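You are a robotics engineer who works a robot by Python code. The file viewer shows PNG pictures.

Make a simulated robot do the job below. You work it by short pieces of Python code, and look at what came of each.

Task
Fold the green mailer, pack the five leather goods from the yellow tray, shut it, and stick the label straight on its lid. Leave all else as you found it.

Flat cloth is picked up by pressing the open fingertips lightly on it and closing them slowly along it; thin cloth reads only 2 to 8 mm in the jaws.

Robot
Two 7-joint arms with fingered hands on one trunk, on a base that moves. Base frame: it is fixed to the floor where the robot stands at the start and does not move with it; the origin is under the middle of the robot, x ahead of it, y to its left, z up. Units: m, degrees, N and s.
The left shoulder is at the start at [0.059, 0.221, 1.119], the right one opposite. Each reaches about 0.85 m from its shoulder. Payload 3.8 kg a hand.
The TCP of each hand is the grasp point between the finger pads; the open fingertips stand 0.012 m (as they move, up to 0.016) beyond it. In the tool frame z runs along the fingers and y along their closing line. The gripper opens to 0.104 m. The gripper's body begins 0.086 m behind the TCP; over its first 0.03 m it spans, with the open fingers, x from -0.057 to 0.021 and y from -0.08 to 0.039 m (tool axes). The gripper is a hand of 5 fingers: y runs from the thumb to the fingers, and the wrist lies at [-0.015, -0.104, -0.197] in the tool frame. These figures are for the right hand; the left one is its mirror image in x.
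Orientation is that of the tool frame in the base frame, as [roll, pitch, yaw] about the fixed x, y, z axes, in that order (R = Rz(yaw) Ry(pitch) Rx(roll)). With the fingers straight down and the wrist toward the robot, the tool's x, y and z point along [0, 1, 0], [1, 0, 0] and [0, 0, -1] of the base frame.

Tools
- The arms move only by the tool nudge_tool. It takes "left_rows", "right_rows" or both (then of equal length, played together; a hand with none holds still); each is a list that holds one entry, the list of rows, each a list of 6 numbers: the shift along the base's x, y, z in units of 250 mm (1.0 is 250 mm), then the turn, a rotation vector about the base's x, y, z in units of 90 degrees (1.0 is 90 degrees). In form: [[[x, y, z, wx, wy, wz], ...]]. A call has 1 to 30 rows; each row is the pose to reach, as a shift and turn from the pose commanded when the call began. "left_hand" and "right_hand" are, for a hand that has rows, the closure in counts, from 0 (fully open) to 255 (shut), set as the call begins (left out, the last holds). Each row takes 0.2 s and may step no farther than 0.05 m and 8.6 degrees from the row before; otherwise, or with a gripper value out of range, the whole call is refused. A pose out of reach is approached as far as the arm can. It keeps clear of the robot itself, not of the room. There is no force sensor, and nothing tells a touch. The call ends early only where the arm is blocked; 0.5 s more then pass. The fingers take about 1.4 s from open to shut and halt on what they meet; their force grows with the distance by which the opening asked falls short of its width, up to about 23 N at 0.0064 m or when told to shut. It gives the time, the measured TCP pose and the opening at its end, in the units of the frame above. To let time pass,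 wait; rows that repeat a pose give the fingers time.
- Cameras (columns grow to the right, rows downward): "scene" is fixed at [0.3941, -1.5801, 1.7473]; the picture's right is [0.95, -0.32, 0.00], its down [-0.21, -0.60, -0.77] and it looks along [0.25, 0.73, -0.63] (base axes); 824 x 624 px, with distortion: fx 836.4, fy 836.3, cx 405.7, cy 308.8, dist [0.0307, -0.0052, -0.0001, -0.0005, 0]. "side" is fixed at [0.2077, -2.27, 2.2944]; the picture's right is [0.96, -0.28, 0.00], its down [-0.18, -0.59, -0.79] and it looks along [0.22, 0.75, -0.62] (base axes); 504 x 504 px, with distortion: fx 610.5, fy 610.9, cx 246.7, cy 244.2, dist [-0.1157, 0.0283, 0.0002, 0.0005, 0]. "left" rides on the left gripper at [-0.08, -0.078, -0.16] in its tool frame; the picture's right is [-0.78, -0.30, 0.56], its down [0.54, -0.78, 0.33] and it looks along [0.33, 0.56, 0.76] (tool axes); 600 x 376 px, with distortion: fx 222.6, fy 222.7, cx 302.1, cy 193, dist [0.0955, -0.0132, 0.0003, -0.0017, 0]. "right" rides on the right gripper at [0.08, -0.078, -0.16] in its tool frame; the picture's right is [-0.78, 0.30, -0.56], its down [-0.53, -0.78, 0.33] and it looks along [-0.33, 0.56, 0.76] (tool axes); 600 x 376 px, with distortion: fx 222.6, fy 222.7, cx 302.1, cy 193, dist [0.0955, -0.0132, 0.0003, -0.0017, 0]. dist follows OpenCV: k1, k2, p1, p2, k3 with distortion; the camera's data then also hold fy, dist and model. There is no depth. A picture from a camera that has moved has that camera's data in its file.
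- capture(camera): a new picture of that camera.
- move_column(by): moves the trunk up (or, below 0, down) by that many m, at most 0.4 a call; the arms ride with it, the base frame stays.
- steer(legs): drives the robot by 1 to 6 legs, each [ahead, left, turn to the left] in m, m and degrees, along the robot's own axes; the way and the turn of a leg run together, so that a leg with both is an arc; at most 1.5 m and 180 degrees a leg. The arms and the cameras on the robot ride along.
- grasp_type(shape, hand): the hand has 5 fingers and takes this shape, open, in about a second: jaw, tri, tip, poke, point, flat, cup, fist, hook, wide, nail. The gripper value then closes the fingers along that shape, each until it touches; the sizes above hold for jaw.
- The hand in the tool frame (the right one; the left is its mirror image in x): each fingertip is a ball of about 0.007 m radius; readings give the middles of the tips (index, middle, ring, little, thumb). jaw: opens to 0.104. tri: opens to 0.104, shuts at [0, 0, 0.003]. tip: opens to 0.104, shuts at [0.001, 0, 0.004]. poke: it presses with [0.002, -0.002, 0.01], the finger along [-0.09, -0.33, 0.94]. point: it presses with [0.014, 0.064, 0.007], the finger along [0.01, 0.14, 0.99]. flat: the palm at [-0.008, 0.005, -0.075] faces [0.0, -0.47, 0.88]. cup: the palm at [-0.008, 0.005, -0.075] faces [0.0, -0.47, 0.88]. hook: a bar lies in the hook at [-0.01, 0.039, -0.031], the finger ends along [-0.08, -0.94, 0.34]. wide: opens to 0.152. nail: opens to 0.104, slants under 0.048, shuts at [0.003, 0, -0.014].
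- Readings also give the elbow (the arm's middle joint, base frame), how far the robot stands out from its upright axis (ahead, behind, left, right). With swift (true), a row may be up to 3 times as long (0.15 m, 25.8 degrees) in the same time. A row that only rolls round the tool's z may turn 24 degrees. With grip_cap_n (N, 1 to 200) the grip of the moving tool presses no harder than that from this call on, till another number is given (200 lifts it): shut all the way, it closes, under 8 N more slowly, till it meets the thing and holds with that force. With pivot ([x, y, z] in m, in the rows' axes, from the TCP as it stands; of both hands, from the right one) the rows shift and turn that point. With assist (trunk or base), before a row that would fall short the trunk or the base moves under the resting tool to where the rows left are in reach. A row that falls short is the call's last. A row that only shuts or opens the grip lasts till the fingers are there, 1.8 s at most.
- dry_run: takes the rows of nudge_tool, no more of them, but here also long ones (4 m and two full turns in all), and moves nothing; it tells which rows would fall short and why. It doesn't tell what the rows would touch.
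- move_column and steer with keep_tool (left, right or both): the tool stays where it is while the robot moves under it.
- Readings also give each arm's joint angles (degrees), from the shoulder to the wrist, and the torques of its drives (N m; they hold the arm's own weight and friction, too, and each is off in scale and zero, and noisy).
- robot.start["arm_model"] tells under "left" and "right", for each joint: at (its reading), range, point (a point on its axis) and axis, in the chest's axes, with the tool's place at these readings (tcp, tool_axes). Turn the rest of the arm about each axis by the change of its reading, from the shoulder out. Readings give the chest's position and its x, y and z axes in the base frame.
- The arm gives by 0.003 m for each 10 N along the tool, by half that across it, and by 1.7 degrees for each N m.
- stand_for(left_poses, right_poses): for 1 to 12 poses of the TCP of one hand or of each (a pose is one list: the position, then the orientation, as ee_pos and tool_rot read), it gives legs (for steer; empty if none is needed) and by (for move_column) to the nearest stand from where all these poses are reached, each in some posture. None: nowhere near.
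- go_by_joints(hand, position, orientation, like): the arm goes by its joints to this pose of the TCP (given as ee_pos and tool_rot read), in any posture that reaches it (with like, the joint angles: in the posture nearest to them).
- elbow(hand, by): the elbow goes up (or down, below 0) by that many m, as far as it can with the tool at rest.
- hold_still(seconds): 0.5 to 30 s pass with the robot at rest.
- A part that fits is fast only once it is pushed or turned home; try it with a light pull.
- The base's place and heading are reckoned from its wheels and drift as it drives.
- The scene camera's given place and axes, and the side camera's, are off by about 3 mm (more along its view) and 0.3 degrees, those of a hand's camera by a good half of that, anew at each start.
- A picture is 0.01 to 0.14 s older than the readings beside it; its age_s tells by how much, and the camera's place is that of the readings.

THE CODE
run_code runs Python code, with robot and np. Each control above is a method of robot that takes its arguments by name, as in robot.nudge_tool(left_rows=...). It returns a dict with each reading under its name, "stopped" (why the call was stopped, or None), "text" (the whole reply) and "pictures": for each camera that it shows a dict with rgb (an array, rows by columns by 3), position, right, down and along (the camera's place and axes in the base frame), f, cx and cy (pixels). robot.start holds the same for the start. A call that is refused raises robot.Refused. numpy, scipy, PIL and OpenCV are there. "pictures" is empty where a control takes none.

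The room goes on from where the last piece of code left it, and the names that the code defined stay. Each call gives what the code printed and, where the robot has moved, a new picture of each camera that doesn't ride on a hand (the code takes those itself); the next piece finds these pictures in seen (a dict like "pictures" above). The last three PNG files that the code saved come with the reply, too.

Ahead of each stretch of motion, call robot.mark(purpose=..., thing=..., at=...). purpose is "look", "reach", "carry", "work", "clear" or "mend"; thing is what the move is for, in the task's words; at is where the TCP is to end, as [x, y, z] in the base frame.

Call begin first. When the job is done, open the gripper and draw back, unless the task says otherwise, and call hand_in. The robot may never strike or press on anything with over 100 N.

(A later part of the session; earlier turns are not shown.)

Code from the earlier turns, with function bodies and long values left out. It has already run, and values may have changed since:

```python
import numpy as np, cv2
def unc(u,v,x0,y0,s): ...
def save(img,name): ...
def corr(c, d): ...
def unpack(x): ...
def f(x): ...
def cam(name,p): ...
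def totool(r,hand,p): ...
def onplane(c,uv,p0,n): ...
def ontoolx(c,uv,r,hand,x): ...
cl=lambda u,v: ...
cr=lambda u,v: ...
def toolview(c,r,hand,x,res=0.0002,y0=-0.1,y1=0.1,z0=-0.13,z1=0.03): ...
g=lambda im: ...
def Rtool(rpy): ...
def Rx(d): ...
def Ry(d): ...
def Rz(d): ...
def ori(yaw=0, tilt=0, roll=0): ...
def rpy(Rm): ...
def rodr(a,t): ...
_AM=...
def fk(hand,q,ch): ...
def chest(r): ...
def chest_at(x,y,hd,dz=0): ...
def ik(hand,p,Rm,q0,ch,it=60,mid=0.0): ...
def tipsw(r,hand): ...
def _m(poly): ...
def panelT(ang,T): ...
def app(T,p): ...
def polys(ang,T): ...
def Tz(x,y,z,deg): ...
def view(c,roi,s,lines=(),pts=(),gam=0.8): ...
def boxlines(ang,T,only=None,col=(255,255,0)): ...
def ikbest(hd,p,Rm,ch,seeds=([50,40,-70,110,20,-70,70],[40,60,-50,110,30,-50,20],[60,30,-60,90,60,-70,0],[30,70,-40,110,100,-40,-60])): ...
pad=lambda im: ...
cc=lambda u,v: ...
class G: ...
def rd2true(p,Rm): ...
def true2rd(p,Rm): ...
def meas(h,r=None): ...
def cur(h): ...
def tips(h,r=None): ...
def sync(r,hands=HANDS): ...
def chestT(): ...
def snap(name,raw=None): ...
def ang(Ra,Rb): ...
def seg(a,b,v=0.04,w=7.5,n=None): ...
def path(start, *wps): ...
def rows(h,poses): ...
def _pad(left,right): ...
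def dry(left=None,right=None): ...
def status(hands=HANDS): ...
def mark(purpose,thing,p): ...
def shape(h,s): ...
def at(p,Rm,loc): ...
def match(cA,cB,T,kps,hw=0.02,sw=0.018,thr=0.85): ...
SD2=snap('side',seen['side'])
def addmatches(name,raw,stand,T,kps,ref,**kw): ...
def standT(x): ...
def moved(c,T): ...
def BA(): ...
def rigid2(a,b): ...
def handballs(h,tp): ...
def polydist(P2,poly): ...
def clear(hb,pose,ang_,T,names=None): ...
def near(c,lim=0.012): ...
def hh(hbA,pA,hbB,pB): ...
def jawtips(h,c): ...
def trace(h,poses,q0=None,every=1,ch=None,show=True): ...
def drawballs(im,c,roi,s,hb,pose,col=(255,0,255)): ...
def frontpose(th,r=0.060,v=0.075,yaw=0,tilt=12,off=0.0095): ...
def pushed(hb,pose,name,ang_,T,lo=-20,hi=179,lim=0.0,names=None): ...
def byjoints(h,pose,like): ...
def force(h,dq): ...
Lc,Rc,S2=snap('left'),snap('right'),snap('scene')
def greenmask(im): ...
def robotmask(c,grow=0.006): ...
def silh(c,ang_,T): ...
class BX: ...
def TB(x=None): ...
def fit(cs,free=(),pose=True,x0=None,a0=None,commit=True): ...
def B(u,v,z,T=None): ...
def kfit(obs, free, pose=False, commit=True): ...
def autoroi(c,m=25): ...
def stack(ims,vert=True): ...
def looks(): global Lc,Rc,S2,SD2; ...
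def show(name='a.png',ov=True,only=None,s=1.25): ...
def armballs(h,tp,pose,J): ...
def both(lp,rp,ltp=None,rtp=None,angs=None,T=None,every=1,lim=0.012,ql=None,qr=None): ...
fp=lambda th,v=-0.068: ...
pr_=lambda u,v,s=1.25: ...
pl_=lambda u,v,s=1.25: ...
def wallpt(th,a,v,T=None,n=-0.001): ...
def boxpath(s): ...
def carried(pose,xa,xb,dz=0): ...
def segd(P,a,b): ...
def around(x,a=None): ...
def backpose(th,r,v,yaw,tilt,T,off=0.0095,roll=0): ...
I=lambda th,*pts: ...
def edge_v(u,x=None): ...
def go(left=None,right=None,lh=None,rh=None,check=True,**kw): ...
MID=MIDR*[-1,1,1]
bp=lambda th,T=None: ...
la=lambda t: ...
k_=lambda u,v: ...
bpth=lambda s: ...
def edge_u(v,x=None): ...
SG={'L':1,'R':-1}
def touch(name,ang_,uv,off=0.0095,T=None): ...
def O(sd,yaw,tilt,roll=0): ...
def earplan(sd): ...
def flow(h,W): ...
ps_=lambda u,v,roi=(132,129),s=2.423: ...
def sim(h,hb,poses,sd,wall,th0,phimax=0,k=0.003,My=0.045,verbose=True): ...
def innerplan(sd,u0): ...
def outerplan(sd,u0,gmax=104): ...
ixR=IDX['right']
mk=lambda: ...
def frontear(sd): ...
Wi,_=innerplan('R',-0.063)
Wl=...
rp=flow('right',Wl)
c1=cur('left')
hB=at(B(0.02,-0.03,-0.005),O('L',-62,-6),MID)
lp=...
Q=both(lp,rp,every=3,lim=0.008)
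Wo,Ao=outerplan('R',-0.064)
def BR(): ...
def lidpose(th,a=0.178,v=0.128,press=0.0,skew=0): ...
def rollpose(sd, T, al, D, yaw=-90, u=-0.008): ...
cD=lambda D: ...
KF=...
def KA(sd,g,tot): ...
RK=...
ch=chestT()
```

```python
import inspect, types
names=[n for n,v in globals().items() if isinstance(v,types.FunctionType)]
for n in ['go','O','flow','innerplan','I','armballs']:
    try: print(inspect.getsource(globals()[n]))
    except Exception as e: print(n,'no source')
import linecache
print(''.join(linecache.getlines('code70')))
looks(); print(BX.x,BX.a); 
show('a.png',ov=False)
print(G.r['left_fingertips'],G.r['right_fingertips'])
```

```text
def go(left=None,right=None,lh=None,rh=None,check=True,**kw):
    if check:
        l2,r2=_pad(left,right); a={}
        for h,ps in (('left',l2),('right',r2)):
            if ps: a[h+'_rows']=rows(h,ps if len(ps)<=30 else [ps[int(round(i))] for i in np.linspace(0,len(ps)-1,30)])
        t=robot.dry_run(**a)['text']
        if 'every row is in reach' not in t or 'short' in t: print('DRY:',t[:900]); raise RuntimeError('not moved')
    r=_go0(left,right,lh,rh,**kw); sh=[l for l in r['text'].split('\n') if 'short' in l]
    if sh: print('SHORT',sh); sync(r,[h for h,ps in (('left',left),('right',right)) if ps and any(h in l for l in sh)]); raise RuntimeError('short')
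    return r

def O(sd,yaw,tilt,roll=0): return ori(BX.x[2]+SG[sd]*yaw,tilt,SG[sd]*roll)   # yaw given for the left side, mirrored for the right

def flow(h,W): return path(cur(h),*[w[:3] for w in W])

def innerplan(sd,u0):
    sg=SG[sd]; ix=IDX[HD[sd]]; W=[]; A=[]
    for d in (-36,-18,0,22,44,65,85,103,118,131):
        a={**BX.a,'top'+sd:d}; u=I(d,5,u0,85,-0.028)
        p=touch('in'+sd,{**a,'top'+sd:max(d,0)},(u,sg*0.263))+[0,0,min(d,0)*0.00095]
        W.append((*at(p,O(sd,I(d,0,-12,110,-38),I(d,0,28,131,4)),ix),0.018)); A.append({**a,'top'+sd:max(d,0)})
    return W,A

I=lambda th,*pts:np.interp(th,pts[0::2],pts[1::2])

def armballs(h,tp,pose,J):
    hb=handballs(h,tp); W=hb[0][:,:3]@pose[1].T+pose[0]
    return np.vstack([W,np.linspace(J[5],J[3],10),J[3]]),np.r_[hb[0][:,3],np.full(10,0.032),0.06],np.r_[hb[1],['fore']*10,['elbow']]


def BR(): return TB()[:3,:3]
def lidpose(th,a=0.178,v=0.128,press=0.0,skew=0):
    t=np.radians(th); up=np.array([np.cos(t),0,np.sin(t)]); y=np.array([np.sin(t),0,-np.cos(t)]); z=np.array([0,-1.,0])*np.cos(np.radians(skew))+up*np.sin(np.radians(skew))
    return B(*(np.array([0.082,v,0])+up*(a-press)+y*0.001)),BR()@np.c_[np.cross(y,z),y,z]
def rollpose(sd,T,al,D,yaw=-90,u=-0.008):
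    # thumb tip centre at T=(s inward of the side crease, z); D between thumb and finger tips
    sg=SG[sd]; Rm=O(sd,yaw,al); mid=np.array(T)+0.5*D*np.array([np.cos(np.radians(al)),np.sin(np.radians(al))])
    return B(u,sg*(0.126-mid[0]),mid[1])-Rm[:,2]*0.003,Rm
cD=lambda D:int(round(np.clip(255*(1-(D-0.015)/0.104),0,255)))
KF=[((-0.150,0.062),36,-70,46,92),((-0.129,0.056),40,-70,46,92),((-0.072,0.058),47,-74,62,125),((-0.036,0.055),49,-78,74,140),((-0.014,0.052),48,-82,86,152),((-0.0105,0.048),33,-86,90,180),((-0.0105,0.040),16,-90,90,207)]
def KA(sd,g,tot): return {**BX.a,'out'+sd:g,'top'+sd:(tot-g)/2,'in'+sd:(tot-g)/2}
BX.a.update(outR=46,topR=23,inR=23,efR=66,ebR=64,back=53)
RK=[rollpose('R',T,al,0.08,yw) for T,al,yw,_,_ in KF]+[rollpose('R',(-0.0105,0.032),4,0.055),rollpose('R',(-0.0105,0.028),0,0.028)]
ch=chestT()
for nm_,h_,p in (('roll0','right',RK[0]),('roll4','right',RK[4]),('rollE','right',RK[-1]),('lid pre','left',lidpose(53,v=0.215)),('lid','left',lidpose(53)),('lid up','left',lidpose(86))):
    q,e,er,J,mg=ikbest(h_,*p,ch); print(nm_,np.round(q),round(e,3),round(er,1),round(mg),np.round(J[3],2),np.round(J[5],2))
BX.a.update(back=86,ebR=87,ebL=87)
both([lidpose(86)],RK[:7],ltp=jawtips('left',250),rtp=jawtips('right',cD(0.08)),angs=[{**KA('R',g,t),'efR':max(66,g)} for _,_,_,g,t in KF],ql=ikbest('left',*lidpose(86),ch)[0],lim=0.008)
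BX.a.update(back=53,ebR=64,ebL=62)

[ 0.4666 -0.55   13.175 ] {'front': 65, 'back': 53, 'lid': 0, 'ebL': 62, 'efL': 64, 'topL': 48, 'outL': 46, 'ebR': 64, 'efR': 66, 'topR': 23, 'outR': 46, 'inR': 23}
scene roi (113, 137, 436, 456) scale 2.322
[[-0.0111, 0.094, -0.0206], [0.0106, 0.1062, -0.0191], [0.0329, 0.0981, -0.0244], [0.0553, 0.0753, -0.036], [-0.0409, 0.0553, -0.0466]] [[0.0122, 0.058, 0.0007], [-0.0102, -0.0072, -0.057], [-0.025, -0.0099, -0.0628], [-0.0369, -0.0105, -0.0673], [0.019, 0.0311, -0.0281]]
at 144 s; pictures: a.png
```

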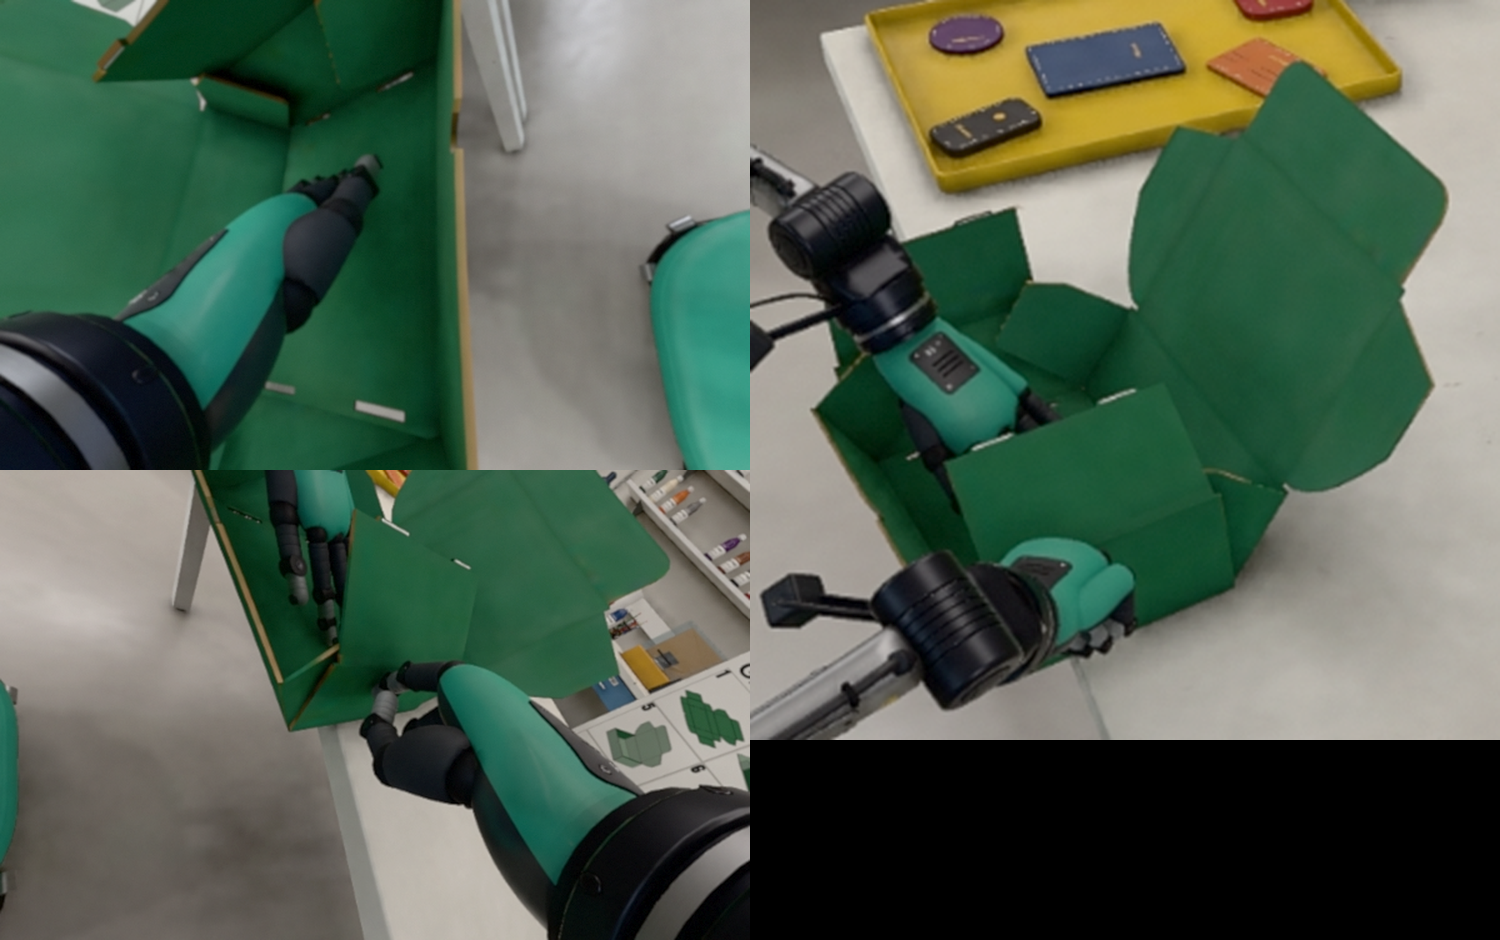

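```python
Wo,Ao=outerplan('R',-0.064)
print('cur R vs Wo[-1]',np.round((cur('right')[0]-Wo[-1][0])*1e3,1))
pL,RL=cur('left'); print('L ori',np.round(BR().T@RL,2), np.round(np.linalg.inv(TB())@np.r_[pL,1],3))
RKpre=rollpose('R',(-0.175,0.066),36,0.08,-70)
Rp=path(cur('right'),(*Wo[7][:2],0.012),(*Wo[5][:2],0.016),(*Wo[4][:2],0.025),(*RKpre,0.035))
Lpre=lidpose(53,v=0.235)
print(len(Rp),np.round(Lpre[0],3),np.round(BR().T@Lpre[1],2),ang(RL,Lpre[1]))
both(None,Rp,every=2,lim=0.015)
Lp=path(cur('left'),(pL+[0,0,0.03],RL,0.02),(pL+BR()@[0,0.02,0.16],seg((pL,RL),Lpre,n=4)[0][1],0.04),(Lpre[0]+[-0.04,0,0.05],seg((pL,RL),Lpre,n=4)[2][1],0.045),(Lpre[0]+BR()@[0,0.03,0.01],Lpre[1],0.04))
print(len(Lp)); both(Lp,[Rp[-1]],every=1,lim=0.03)
```

```text
cur R vs Wo[-1] [-9.4 -0.4  0. ]
L ori [[ 0.9   0.43 -0.05]
 [ 0.44 -0.89  0.09]
 [ 0.   -0.1  -0.99]] [-0.04   0.058 -0.013  1.   ]
12 [ 0.598 -0.278  0.944] [[-0.6  0.8  0. ]
 [ 0.   0.  -1. ]
 [-0.8 -0.6  0. ]] 127.7906270906311
0   L[base:idx3 -7 table:idx3 -7 inL:wrist 12] R[inR:palm -13 efR:th3 -7 topR:mid1 10]
2   L[base:idx3 -7 table:idx3 -7 inL:wrist 12] R[inR:idx1 -10 efR:idx3 -4 topR:th3 1 outR:idx3 6]
4   L[base:idx3 -7 table:idx3 -7 inL:wrist 12] R[topR:idx2 -5 inR:idx1 -5 outR:idx2 -4]
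6   L[base:idx3 -7 table:idx3 -7 inL:wrist 12] R[topR:idx3 2 inR:idx2 3 outR:idx3 3]
8   L[base:idx3 -7 table:idx3 -7 inL:wrist 12] R[inR:idx3 9]
10   L[base:idx3 -7 table:idx3 -7 inL:wrist 12] R[]
11   L[base:idx3 -7 table:idx3 -7 inL:wrist 12] R[]
end q [ 51  26 -76  91  51 -53   2] [ 32  41  -3  50 109 -95 -97]
19
0   L[base:mid3 7 table:mid3 9 inL:wrist 25] R[]
1   L[] R[]
2   L[] R[]
3   L[] R[]
4   L[] R[]
5   L[] R[]
6   L[] R[]
7   L[] R[]
8   L[] R[]
9   L[wingL:ring3 24] R[]
10   L[wingL:ring3 7] R[]
11   L[wingL:mid3 -6] R[]
12   L[wingL:idx3 13] R[]
13   L[] R[]
14   L[] R[]
15   L[] R[]
16   L[] R[]
17   L[] R[]
18   L[] R[]
end q [ 46  30 -27  51 107 -57  40] [ 32  42  -5  50 112 -94 -97]
at 144 s; pictures: none, as the robot has not moved
```

```python
dR=cur('right')[0]-Wo[-1][0]
Rp=path(cur('right'),(Wo[7][0]+dR,Wo[7][1],0.012),(Wo[5][0]+dR,Wo[5][1],0.016),(Wo[4][0]+dR,Wo[4][1],0.025),(*RKpre,0.035))
sg_=seg((pL,RL),Lpre,n=8)
Lpre2=(Lpre[0]+BR()@[0,0.015,0.0],Lpre[1])
Lp=path(cur('left'),(pL+[0,0,0.03],RL,0.02),(pL+BR()@[-0.01,0.03,0.16],sg_[0][1],0.045),(pL+BR()@[0.04,0.15,0.20],sg_[3][1],0.048,8.3),(*Lpre2,0.045,8.3))
print(len(Lp)); Q=both(Lp,[Rp[-1]],every=1,lim=0.03)
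both([Lpre2],[Rp[-1]],ltp=jawtips('left',0),rtp=jawtips('right',0),lim=0.04,ql=Q['left'],qr=Q['right'])
Lin=path(Lpre2,(*lidpose(53),0.025))
both(Lin,[Rp[-1]],ltp=jawtips('left',100),rtp=jawtips('right',0),lim=0.04,ql=Q['left'],qr=Q['right'])
n0=6
dry(left=[cur('left')]*n0+Lp,right=Rp)
```

```text
18
0   L[base:mid3 8 table:mid3 10 inL:wrist 25] R[]
1   L[] R[]
2   L[] R[]
3   L[] R[]
4   L[] R[]
5   L[] R[]
6   L[] R[]
7   L[inL:lit3 20] R[]
8   L[inL:lit3 27] R[]
9   L[] R[]
10   L[] R[]
11   L[] R[]
12   L[wingL:mid3 30] R[]
13   L[] R[]
14   L[] R[]
15   L[] R[]
16   L[] R[]
17   L[] R[]
end q [ 46  30 -32  50 110 -54  39] [ 32  42  -5  50 112 -94 -97]
0   L[] R[inR:idx3 32]
end q [ 46  29 -30  50 109 -54  39] [ 32  42  -5  50 112 -94 -97]
0   L[] R[inR:idx3 32]
1   L[wingL:mid3 33] R[inR:idx3 32]
2   L[wingL:mid3 30] R[inR:idx3 32]
3   L[wingL:lit3 30] R[inR:idx3 32]
4   L[wingL:palm 21 lid:mid3 32] R[inR:idx3 32]
end q [ 46  19 -32  55  96 -45  50] [ 32  42  -5  50 112 -94 -97]
dry: every row is in reach
left fingertips at the last pose, as now bent (base frame): [[0.668, -0.236, 0.897], [0.665, -0.239, 0.872], [0.645, -0.238, 0.859], [0.611, -0.234, 0.856], [0.65, -0.213, 0.944]]
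right fingertips at the last pose, as now bent (base frame): [[0.513, -0.775, 0.927], [0.524, -0.864, 0.935], [0.538, -0.872, 0.938], [0.55, -0.876, 0.942], [0.502, -0.813, 0.933]]
at 144 s; pictures: scene, side
```

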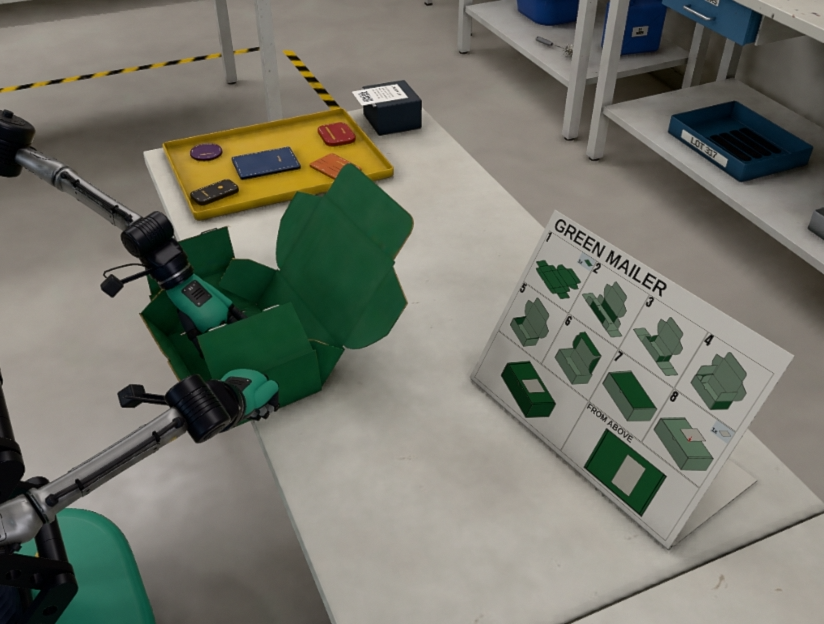

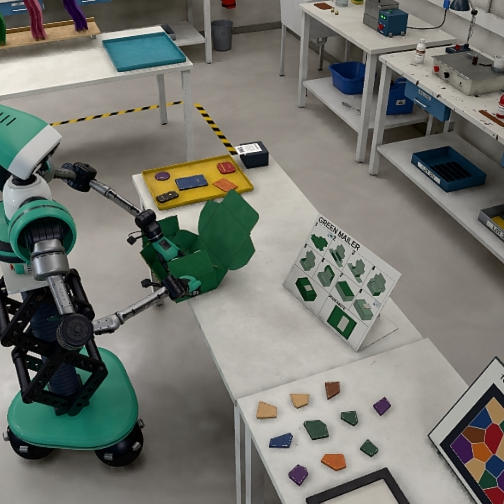

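```python
mark('reach','green mailer (lid, to hold the back wall upright)',Lpre2[0])
go(left=[cur('left')]*8+Lp,right=Rp)
shape('left','jaw'); shape('right','jaw')
looks()
fit([S2,SD2],free=['front','back','outL','outR','topL','topR'])
show()
```

```text
left t 150.6 p [ 0.5939 -0.2649  0.9436] off mm [-0.7 -1.6  0. ] deg 0.3 gap 0.0001 q [ 52  36 -49  50 128 -48  35]
  right t 150.6 p [ 0.5208 -0.8145  0.8922] off mm [ 1.   0.6 -1.7] deg 0.5 gap 0.0961 q [ 32  42  -5  50 111 -94 -97]
left jaw None [[-0.0058, 0.0599, 0.0021], [0.0111, 0.0625, 0.0036], [0.028, 0.0664, -0.0019], [0.0443, 0.0596, -0.0215], [-0.0113, -0.052, 0.0051]]
right jaw None [[0.0067, 0.0574, 0.003], [-0.011, 0.0495, 0.0044], [-0.0276, 0.0523, 0.0022], [-0.0436, 0.0483, -0.0148], [0.0006, -0.0567, 0.0028]]
box [ 0.4646 -0.549  12.125 ] {'front': 65.5, 'back': 53.5, 'lid': 0.0, 'ebL': 62.0, 'efL': 64.0, 'topL': 48.0, 'outL': 35.0, 'ebR': 64.0, 'efR': 66.0, 'topR': 23.0, 'outR': 60.0, 'inR': 23.0}
scene roi (113, 137, 434, 456) scale 2.336
at 153 s; pictures: scene, side, a.png
```

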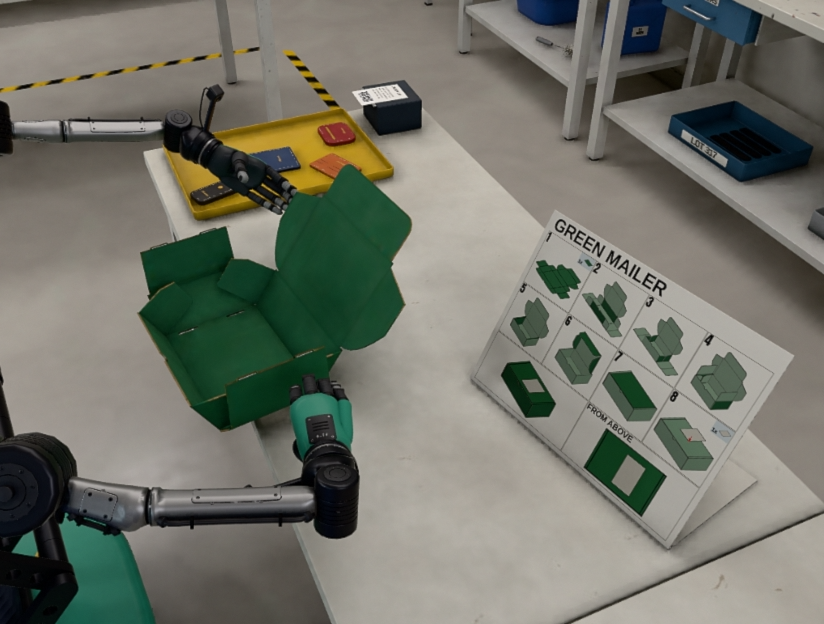

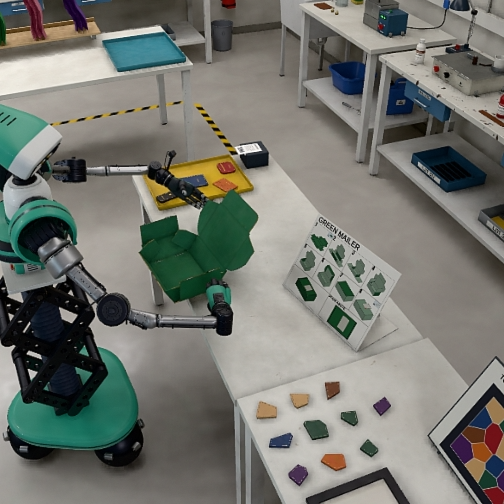

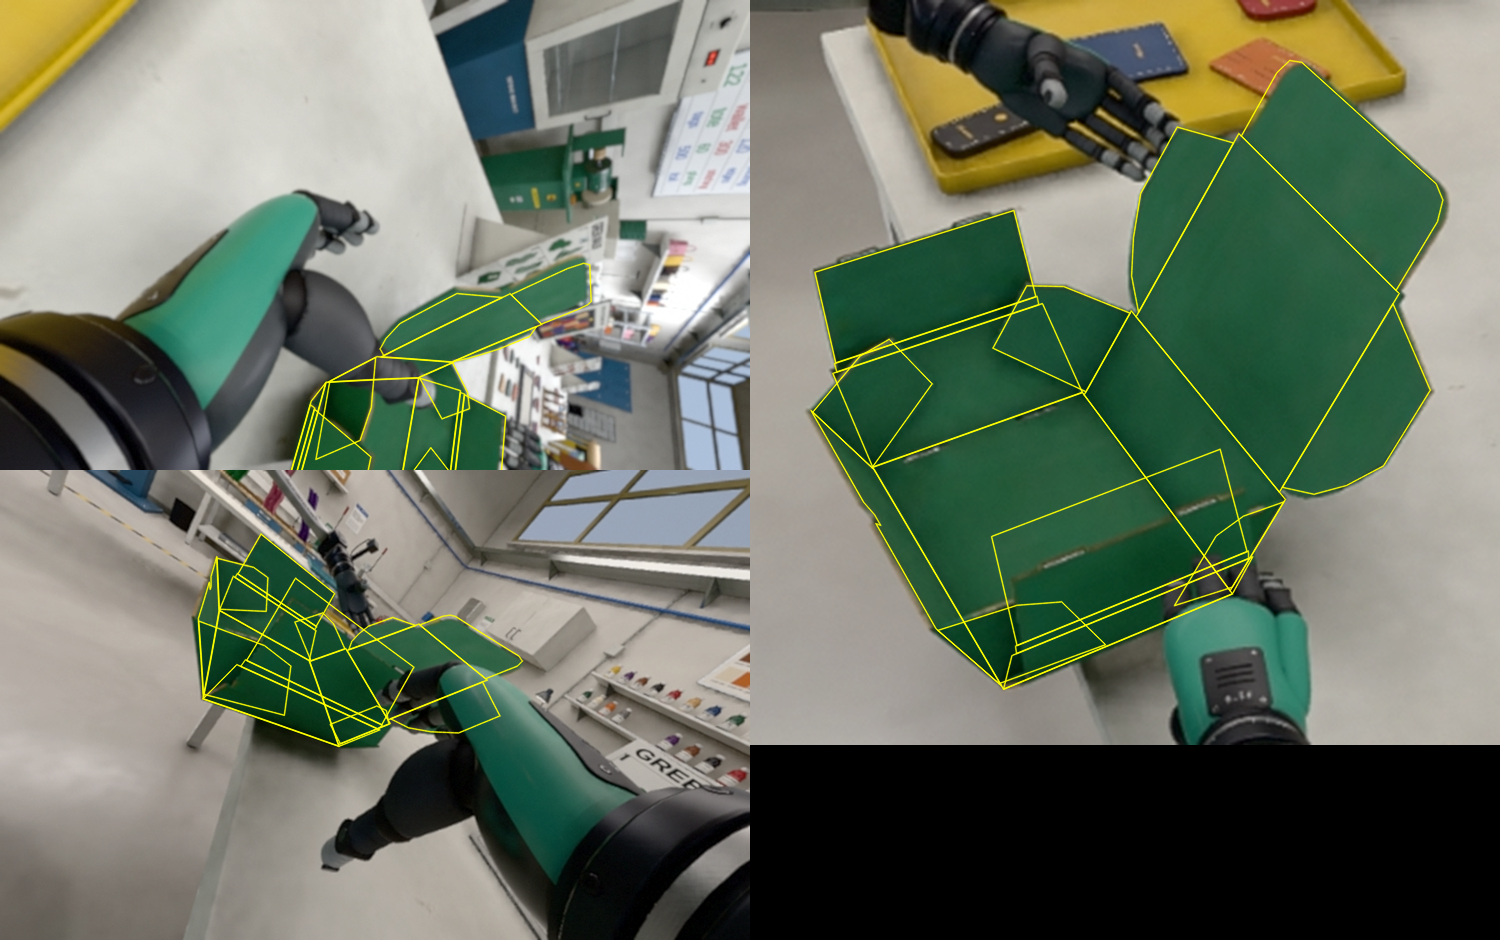

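```python
save(stack([view(S2,(200,320,380,450),5,gam=0.6),view(Rc,(140,40,400,240),3.4,gam=0.6)]),'a.png')
save(view(S2,(125,210,305,340),5,gam=0.6),'b.png')
```

```text
at 153 s; pictures: a.png, b.png
```

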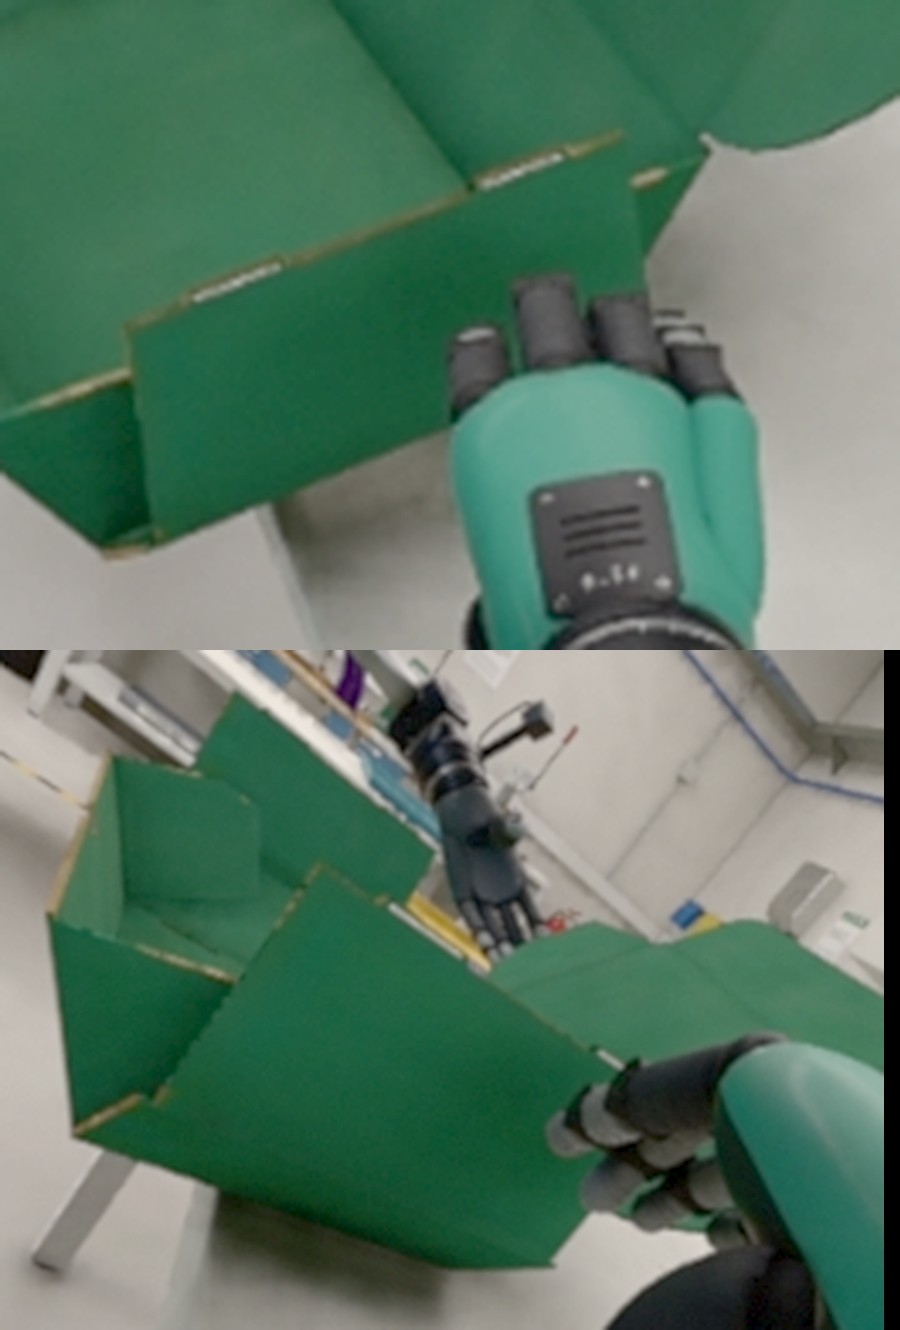

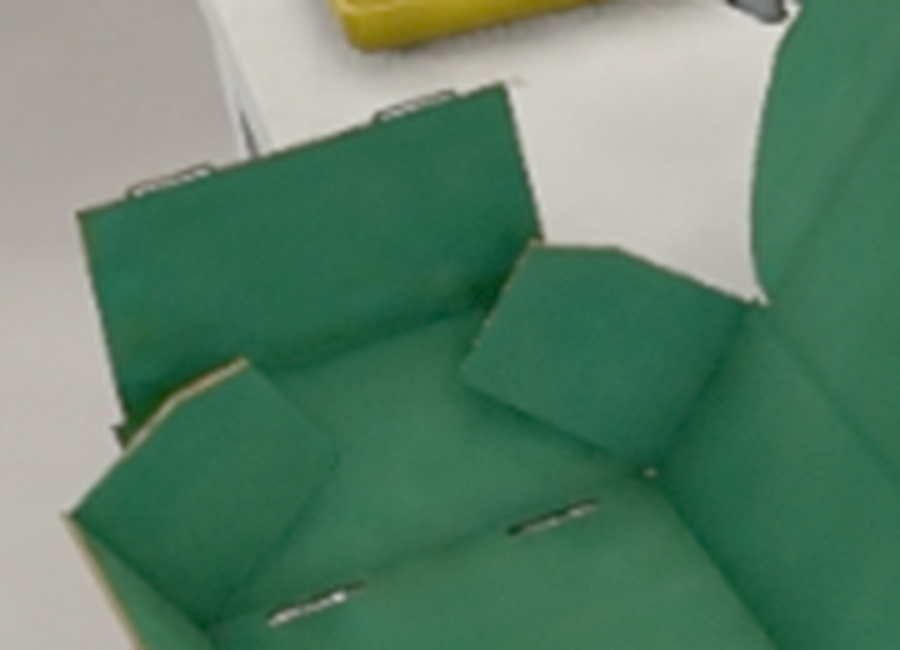

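```python
s_=lambda u,v:unc(u,v,200,320,5); r_=lambda u,v:unc(u,v-650,140,40,3.4); b_=lambda u,v:unc(u,v,125,210,5)
BX.x=np.array([0.4655,-0.5495,12.6])
obs=[(S2,'inR',(-.075,-.286),s_(127,326)),(S2,'inR',(.075,-.286),s_(622,134)),(Rc,'inR',(-.075,-.286),r_(318,866)),(S2,'outR',(-.082,-.203),s_(152,548)),(Rc,'outR',(-.082,-.203),r_(138,1098)),(Rc,'outR',(.082,-.203),r_(553,1264)),(Rc,'base',(-.082,-.126),r_(74,1135)),(S2,'base',(-.082,-.126),s_(103,555)),
(S2,'inL',(-.075,.286),b_(80,213)),(S2,'inL',(.075,.286),b_(506,84)),(Rc,'inL',(-.075,.286),r_(236,692)),(S2,'outL',(-.082,.203),b_(112,428)),(Rc,'front',(-.159,-.1225),r_(52,915)),(Rc,'front',(-.159,.1225),r_(108,753)),(S2,'front',(-.159,.1225),b_(68,515)),(S2,'back',(.159,-.1225),s_(708,150)),(S2,'back',(.159,.1225),b_(753,300)),
(S2,'efL',(-.141,.199),b_(245,360)),(S2,'ebL',(.141,.199),b_(535,243))]
BX.a.update(topR=23,topL=24,inL=24)
kfit(obs,['outR','inR','outL','inL','front','back','efL','ebL'],pose=True)
show()
```

```text
box [ 0.4647 -0.5483 11.7754] {'front': 63.8, 'back': 54.2, 'lid': 0.0, 'ebL': 59.0, 'efL': 68.7, 'topL': 24.0, 'outL': 34.9, 'ebR': 64.0, 'efR': 66.0, 'topR': 23.0, 'outR': 45.2, 'inR': 27.2, 'inL': 24.9} res [-0.4 -0.  -0.5  0.   0.4  0.7 -0.9  0.5  1.2  0.1 -1.  -0.2  0.1 -0.5  0.2  0.6  0.1  0.1  0.  -0.1 -0.4 -0.5  1.5  0.5  0.1 -0.4  0.6 -1.3 -0.3 -0.1 -0.3
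  0.8  0.6 -0.3 -0.2  0.4 -0.4 -0.1]
scene roi (112, 136, 432, 456) scale 2.344
at 153 s; pictures: a.png
```

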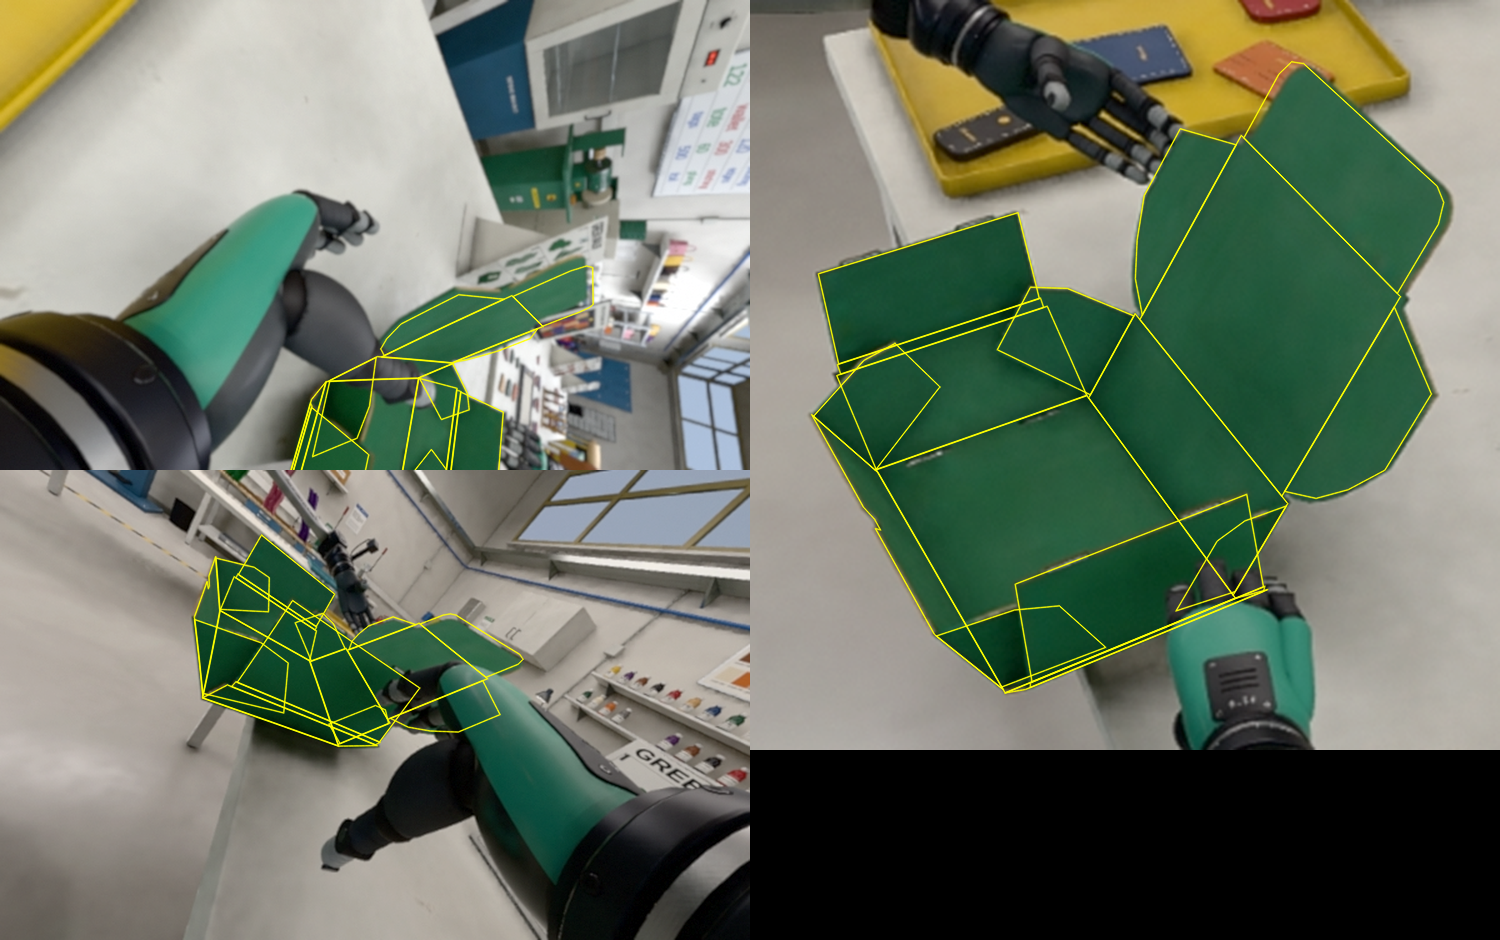

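```python
BX.x=np.array([0.4650,-0.5485,12.0]); BX.a.update(back=53.7)
RK=[rollpose('R',T,al,0.08,yw) for T,al,yw,_,_ in KF]+[rollpose('R',(-0.0105,0.032),4,0.055),rollpose('R',(-0.0105,0.028),0,0.028)]
Lg=lidpose(53.7)
Lin=path(cur('left'),(*lidpose(53.7,v=0.17),0.03),(*Lg,0.015)); Rin=path(cur('right'),(*RK[0],0.01))
both(Lin,Rin,ltp=jawtips('left',120),rtp=jawtips('right',96),lim=0.03)
print(_AM['left']['rng'].T,_AM['right']['rng'].T)
mark('reach','green mailer (lid, to hold the back wall upright)',Lg[0])
go(left=Lin,right=Rin,lh=120,rh=96)
go(left=[Lg],lh=255)
looks(); show(); print(G.r['left_fingertips'])
```

```text
0   L[] R[]
1   L[wingL:mid3 27] R[]
2   L[wingL:idx3 26] R[inR:idx3 23]
3   L[wingL:idx3 26] R[inR:idx3 23]
4   L[wingL:idx3 26] R[inR:idx3 23]
5   L[wingL:palm 21 lid:mid3 28] R[inR:idx3 23]
end q [ 49  21 -40  54 105 -42  47] [ 24  41  -2  61 112 -90 -93]
[[ -66.  -23. -147.    2. -164. -115. -172.]
 [ 170.  147.  147.  144.  164.  115.  172.]] [[ -66.  -23. -147.    2. -164. -115. -172.]
 [ 170.  147.  147.  144.  164.  115.  172.]]
  left t 154.3 p [ 0.6217 -0.3855  0.9445] off mm [-0.8 -1.3 -0.4] deg 0.2 gap 0.0544 q [ 55  27 -56  54 122 -36  43]
  right t 154.3 p [ 0.5074 -0.7885  0.8902] off mm [-0.2  1.7  0.3] deg 0.3 gap 0.0645 q [ 24  41  -2  61 112 -89 -93]
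  left t 156.8 p [ 0.6216 -0.3851  0.9444] off mm [-0.9 -0.9 -0.5] deg 0.2 gap 0.0001 q [ 55  27 -56  54 122 -36  43]
scene roi (112, 137, 433, 456) scale 2.336
[[-0.0043, 0.0024, 0.0042], [0.0109, 0.0037, 0.0044], [0.0276, 0.0035, 0.0005], [0.0426, 0.0016, -0.0123], [0.0004, -0.0085, 0.0028]]
at 157 s; pictures: scene, side, a.png
```

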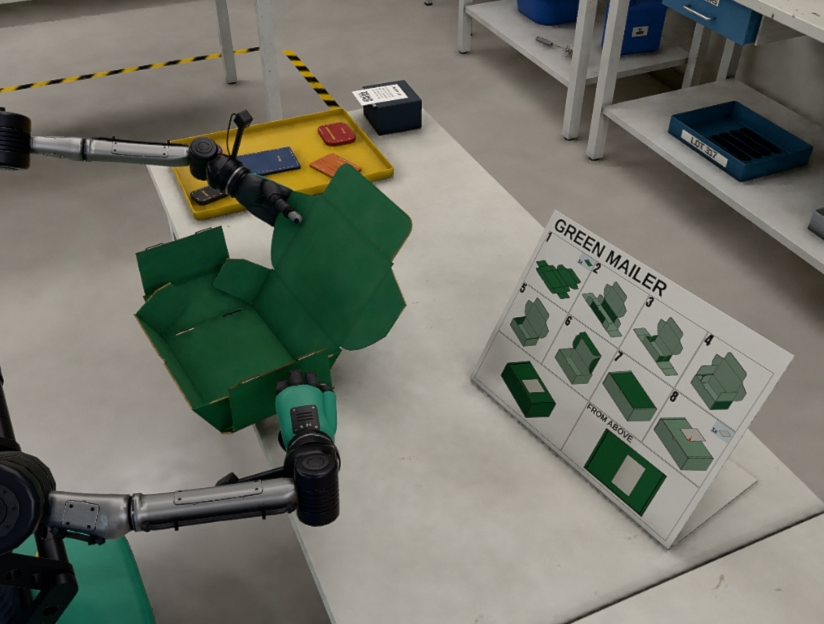

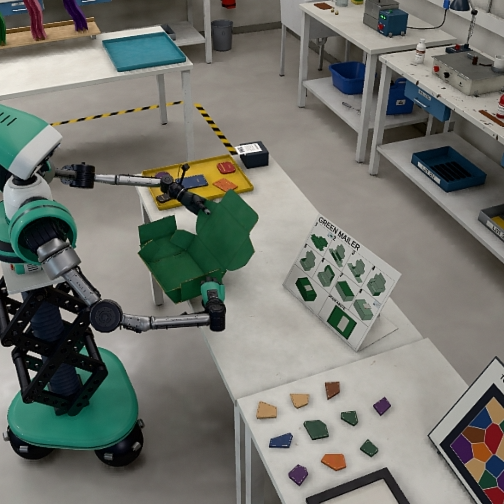

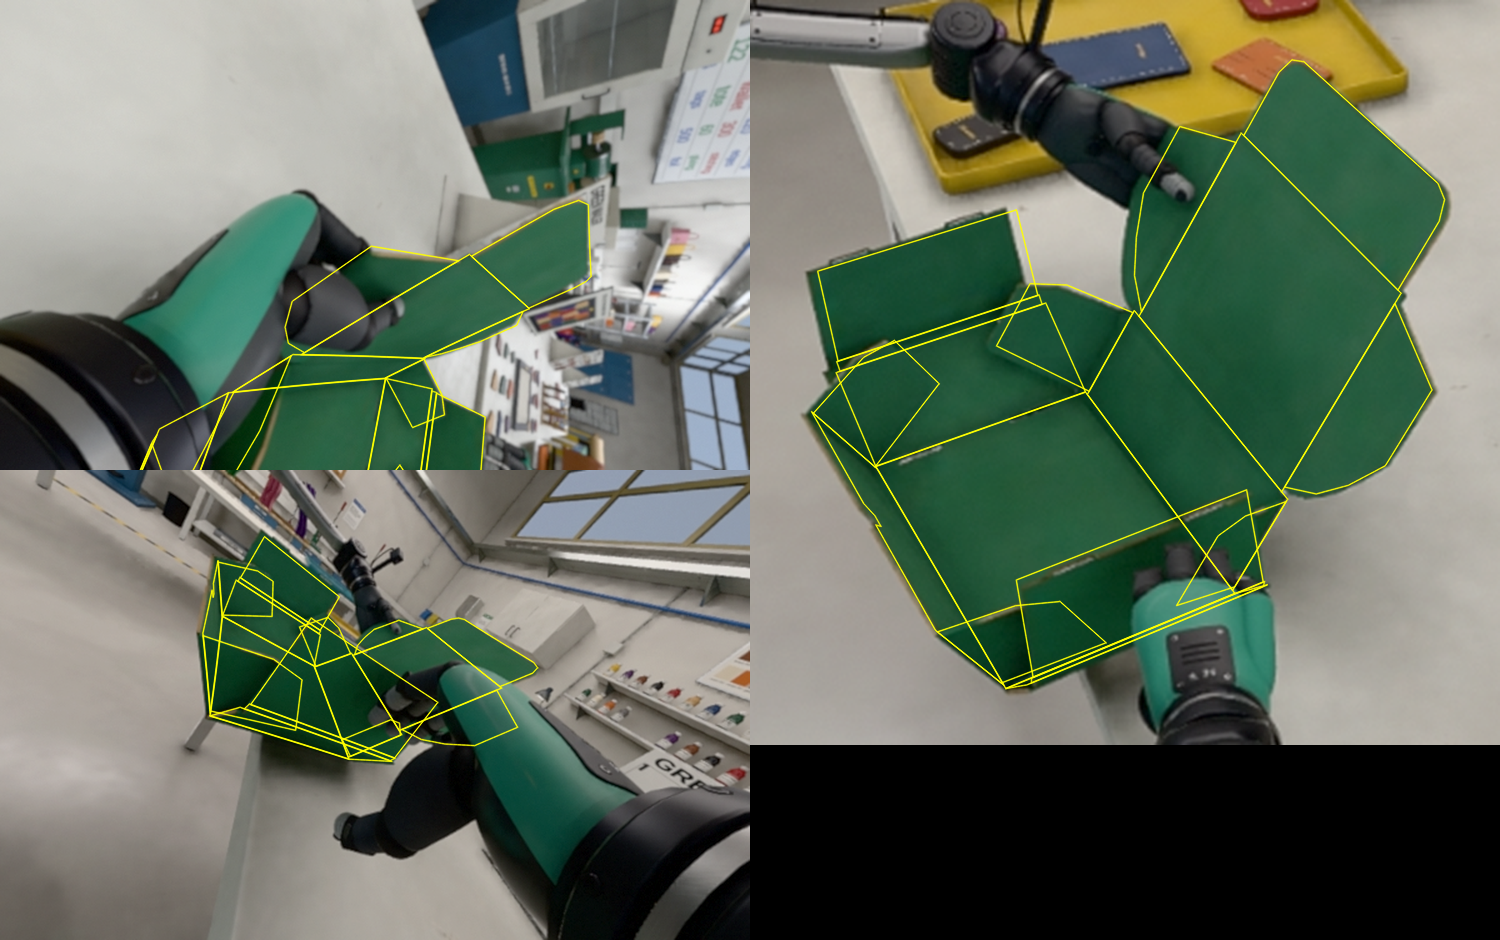

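```python
fit([S2,SD2,Rc],free=['front','back','wingL'])
def inbox(h):
    p,Rm=meas(h); Ti=np.linalg.inv(TB()); return app(Ti,p),Ti[:3,:3]@Rm
pb,Rb=inbox('left'); print(np.round(pb,4),np.degrees(np.arctan2(pb[2],pb[0]-0.082)),np.hypot(pb[2],pb[0]-0.082)); print(np.round(Rb,3))
def hingeturn(pose,dth,T=None,hp=(0.082,0,0),ax=(0,-1,0)):
    T=TB() if T is None else T; r=rodr(T[:3,:3]@np.array(ax,float),np.radians(dth)); c=app(T,hp); return c+r@(pose[0]-c),r@pose[1]
L0=cur('left'); Lup=[]
for k,d in enumerate(np.linspace(0,86-BX.a['back'],9)[1:]):
    p,Rm=hingeturn(L0,d); Lup.append((p-[0,0,0.0022*min(1,(k+1)/2)],Rm))
both(Lup,None,angs=[{**BX.a,'back':b} for b in np.linspace(BX.a['back'],86,9)[1:]],lim=0.02,every=2)
print([round(edge_u(v),3) for v in (-.126,0,.126)])
```

```text
box [ 0.4625 -0.5525 13.05  ] {'front': 63.8, 'back': 53.2, 'lid': 0.0, 'ebL': 59.0, 'efL': 68.7, 'topL': 24.0, 'outL': 34.9, 'ebR': 64.0, 'efR': 66.0, 'topR': 23.0, 'outR': 45.2, 'inR': 27.2, 'inL': 24.9, 'wingL': 6.5}
[0.1928 0.1272 0.1424] 52.12618259715462 0.180398233532996
[[-0.592  0.806 -0.02 ]
 [ 0.014 -0.014 -1.   ]
 [-0.806 -0.592 -0.003]]
0   L[wingL:th3 -5 lid:idx3 3] R[inR:idx3 20]
2   L[wingL:th3 -6 lid:idx3 4] R[inR:idx3 20]
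4   L[wingL:th3 -5 lid:idx3 3] R[inR:idx3 20]
6   L[wingL:th3 -5 lid:idx3 3] R[inR:idx3 20]
7   L[wingL:th3 -5 lid:idx3 3 inL:palm 17] R[inR:idx3 20]
end q [ 21  24 -23  86 107 -31  14] [ 24  41  -1  61 111 -90 -93]
[np.float64(-0.035), np.float64(-0.016), np.float64(0.004)]
at 157 s; pictures: none, as the robot has not moved
```

```python
mark('work','green mailer (hold back wall upright by the lid)',Lup[-1][0])
tq0=np.array(G.r['left_joint torques']) if 'left_joint torques' in G.r else None
print([k for k in G.r if 'left' in k])
go(left=Lup)
looks(); BX.a['back']=84
fit([S2,SD2,Rc],free=['front','back','lid','wingL']); show()
```

```text
['left_ee_pos', 'left_tool_rot', 'left_finger_gap', 'left_shape', 'left_fingertips', 'left_joint angles', 'left_joint torques', 'left_elbow', "left joints allow a turn about the tool's z of", 'trunk travel left (down, up)']
  left t 159.2 p [ 0.529  -0.4065  0.9811] off mm [-0.7 -0.8  0.6] deg 0.1 gap 0.0001 q [ 27  33 -36  87 126 -23   6]
box [ 0.4405 -0.5665 14.45  ] {'front': 61.3, 'back': 80.0, 'lid': 0.0, 'ebL': 59.0, 'efL': 68.7, 'topL': 24.0, 'outL': 34.9, 'ebR': 64.0, 'efR': 66.0, 'topR': 23.0, 'outR': 45.2, 'inR': 27.2, 'inL': 24.9, 'wingL': -7.5}
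scene roi (94, 134, 365, 469) scale 2.768
at 159 s; pictures: scene, side, a.png
```

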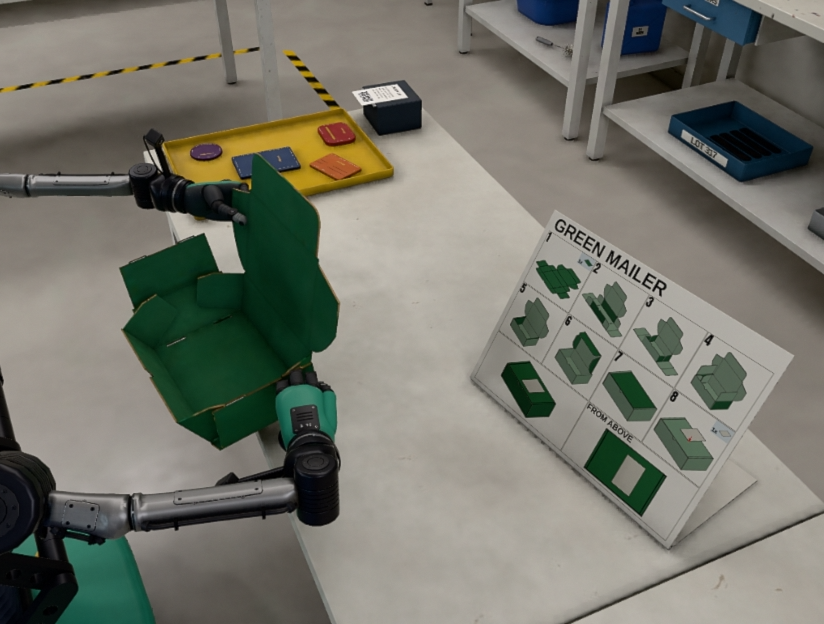

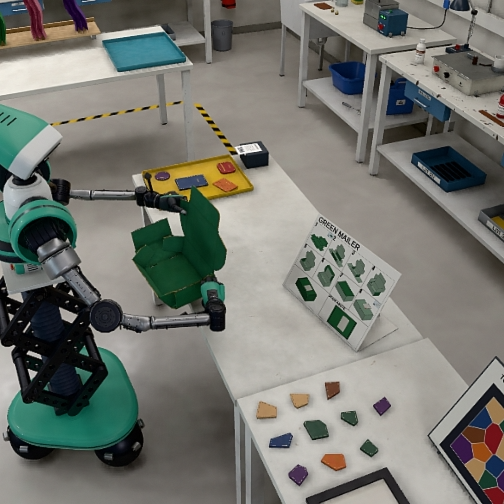

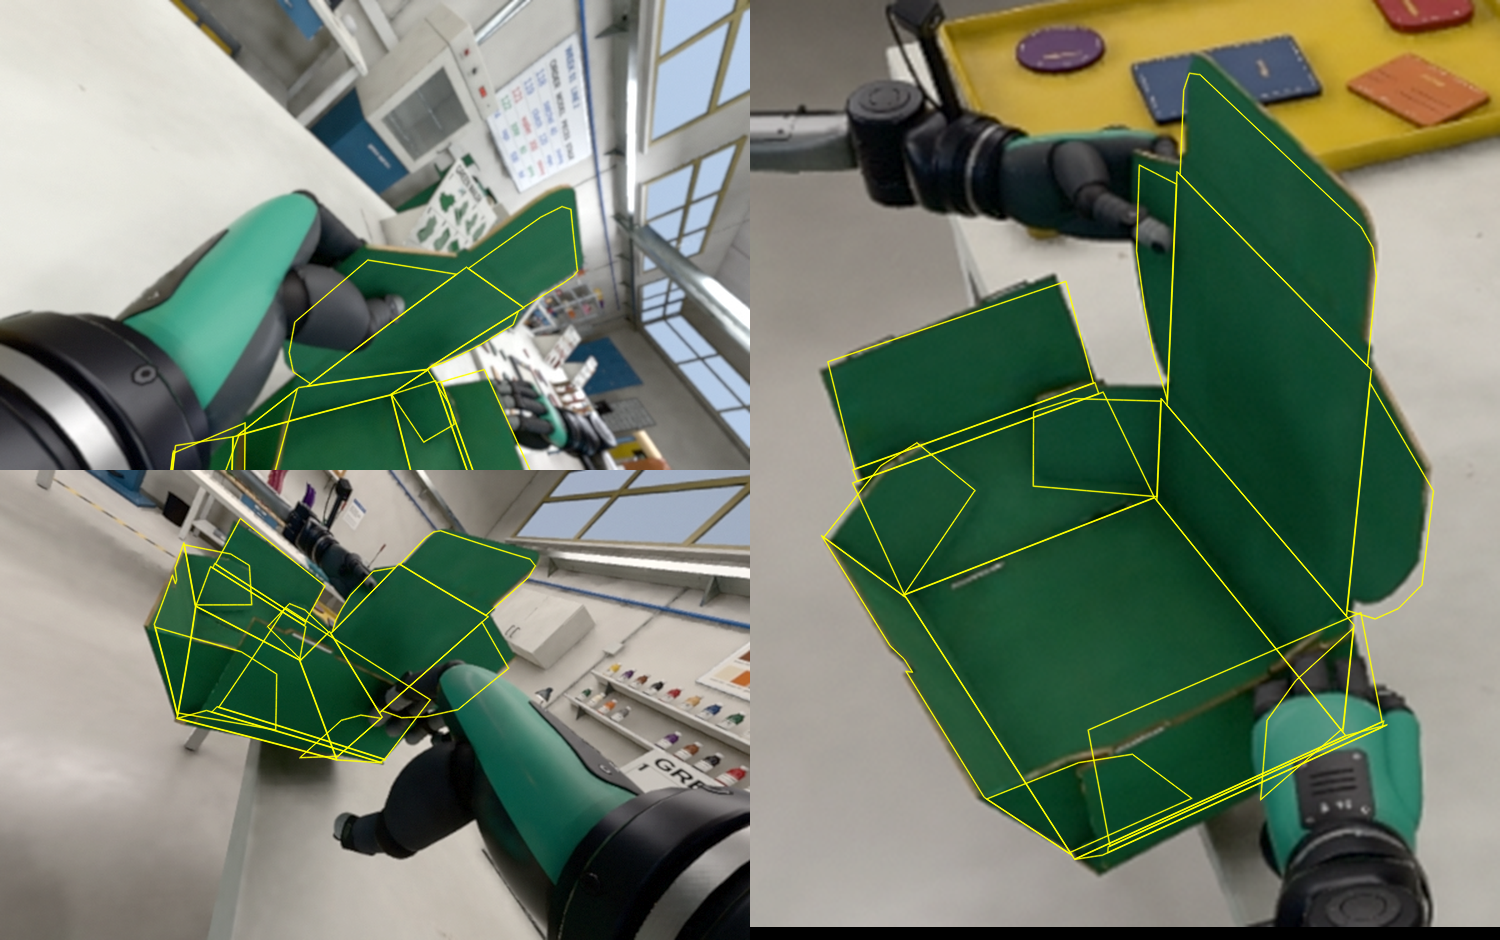

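```python
save(view(S2,(110,140,350,460),4,gam=0.6),'a.png')
save(view(Rc,(100,20,450,260),4,gam=0.6),'b.png')
save(view(SD2,(120,175,240,320),7,gam=0.6),'c.png')
```

```text
at 159 s; pictures: a.png, b.png, c.png
```

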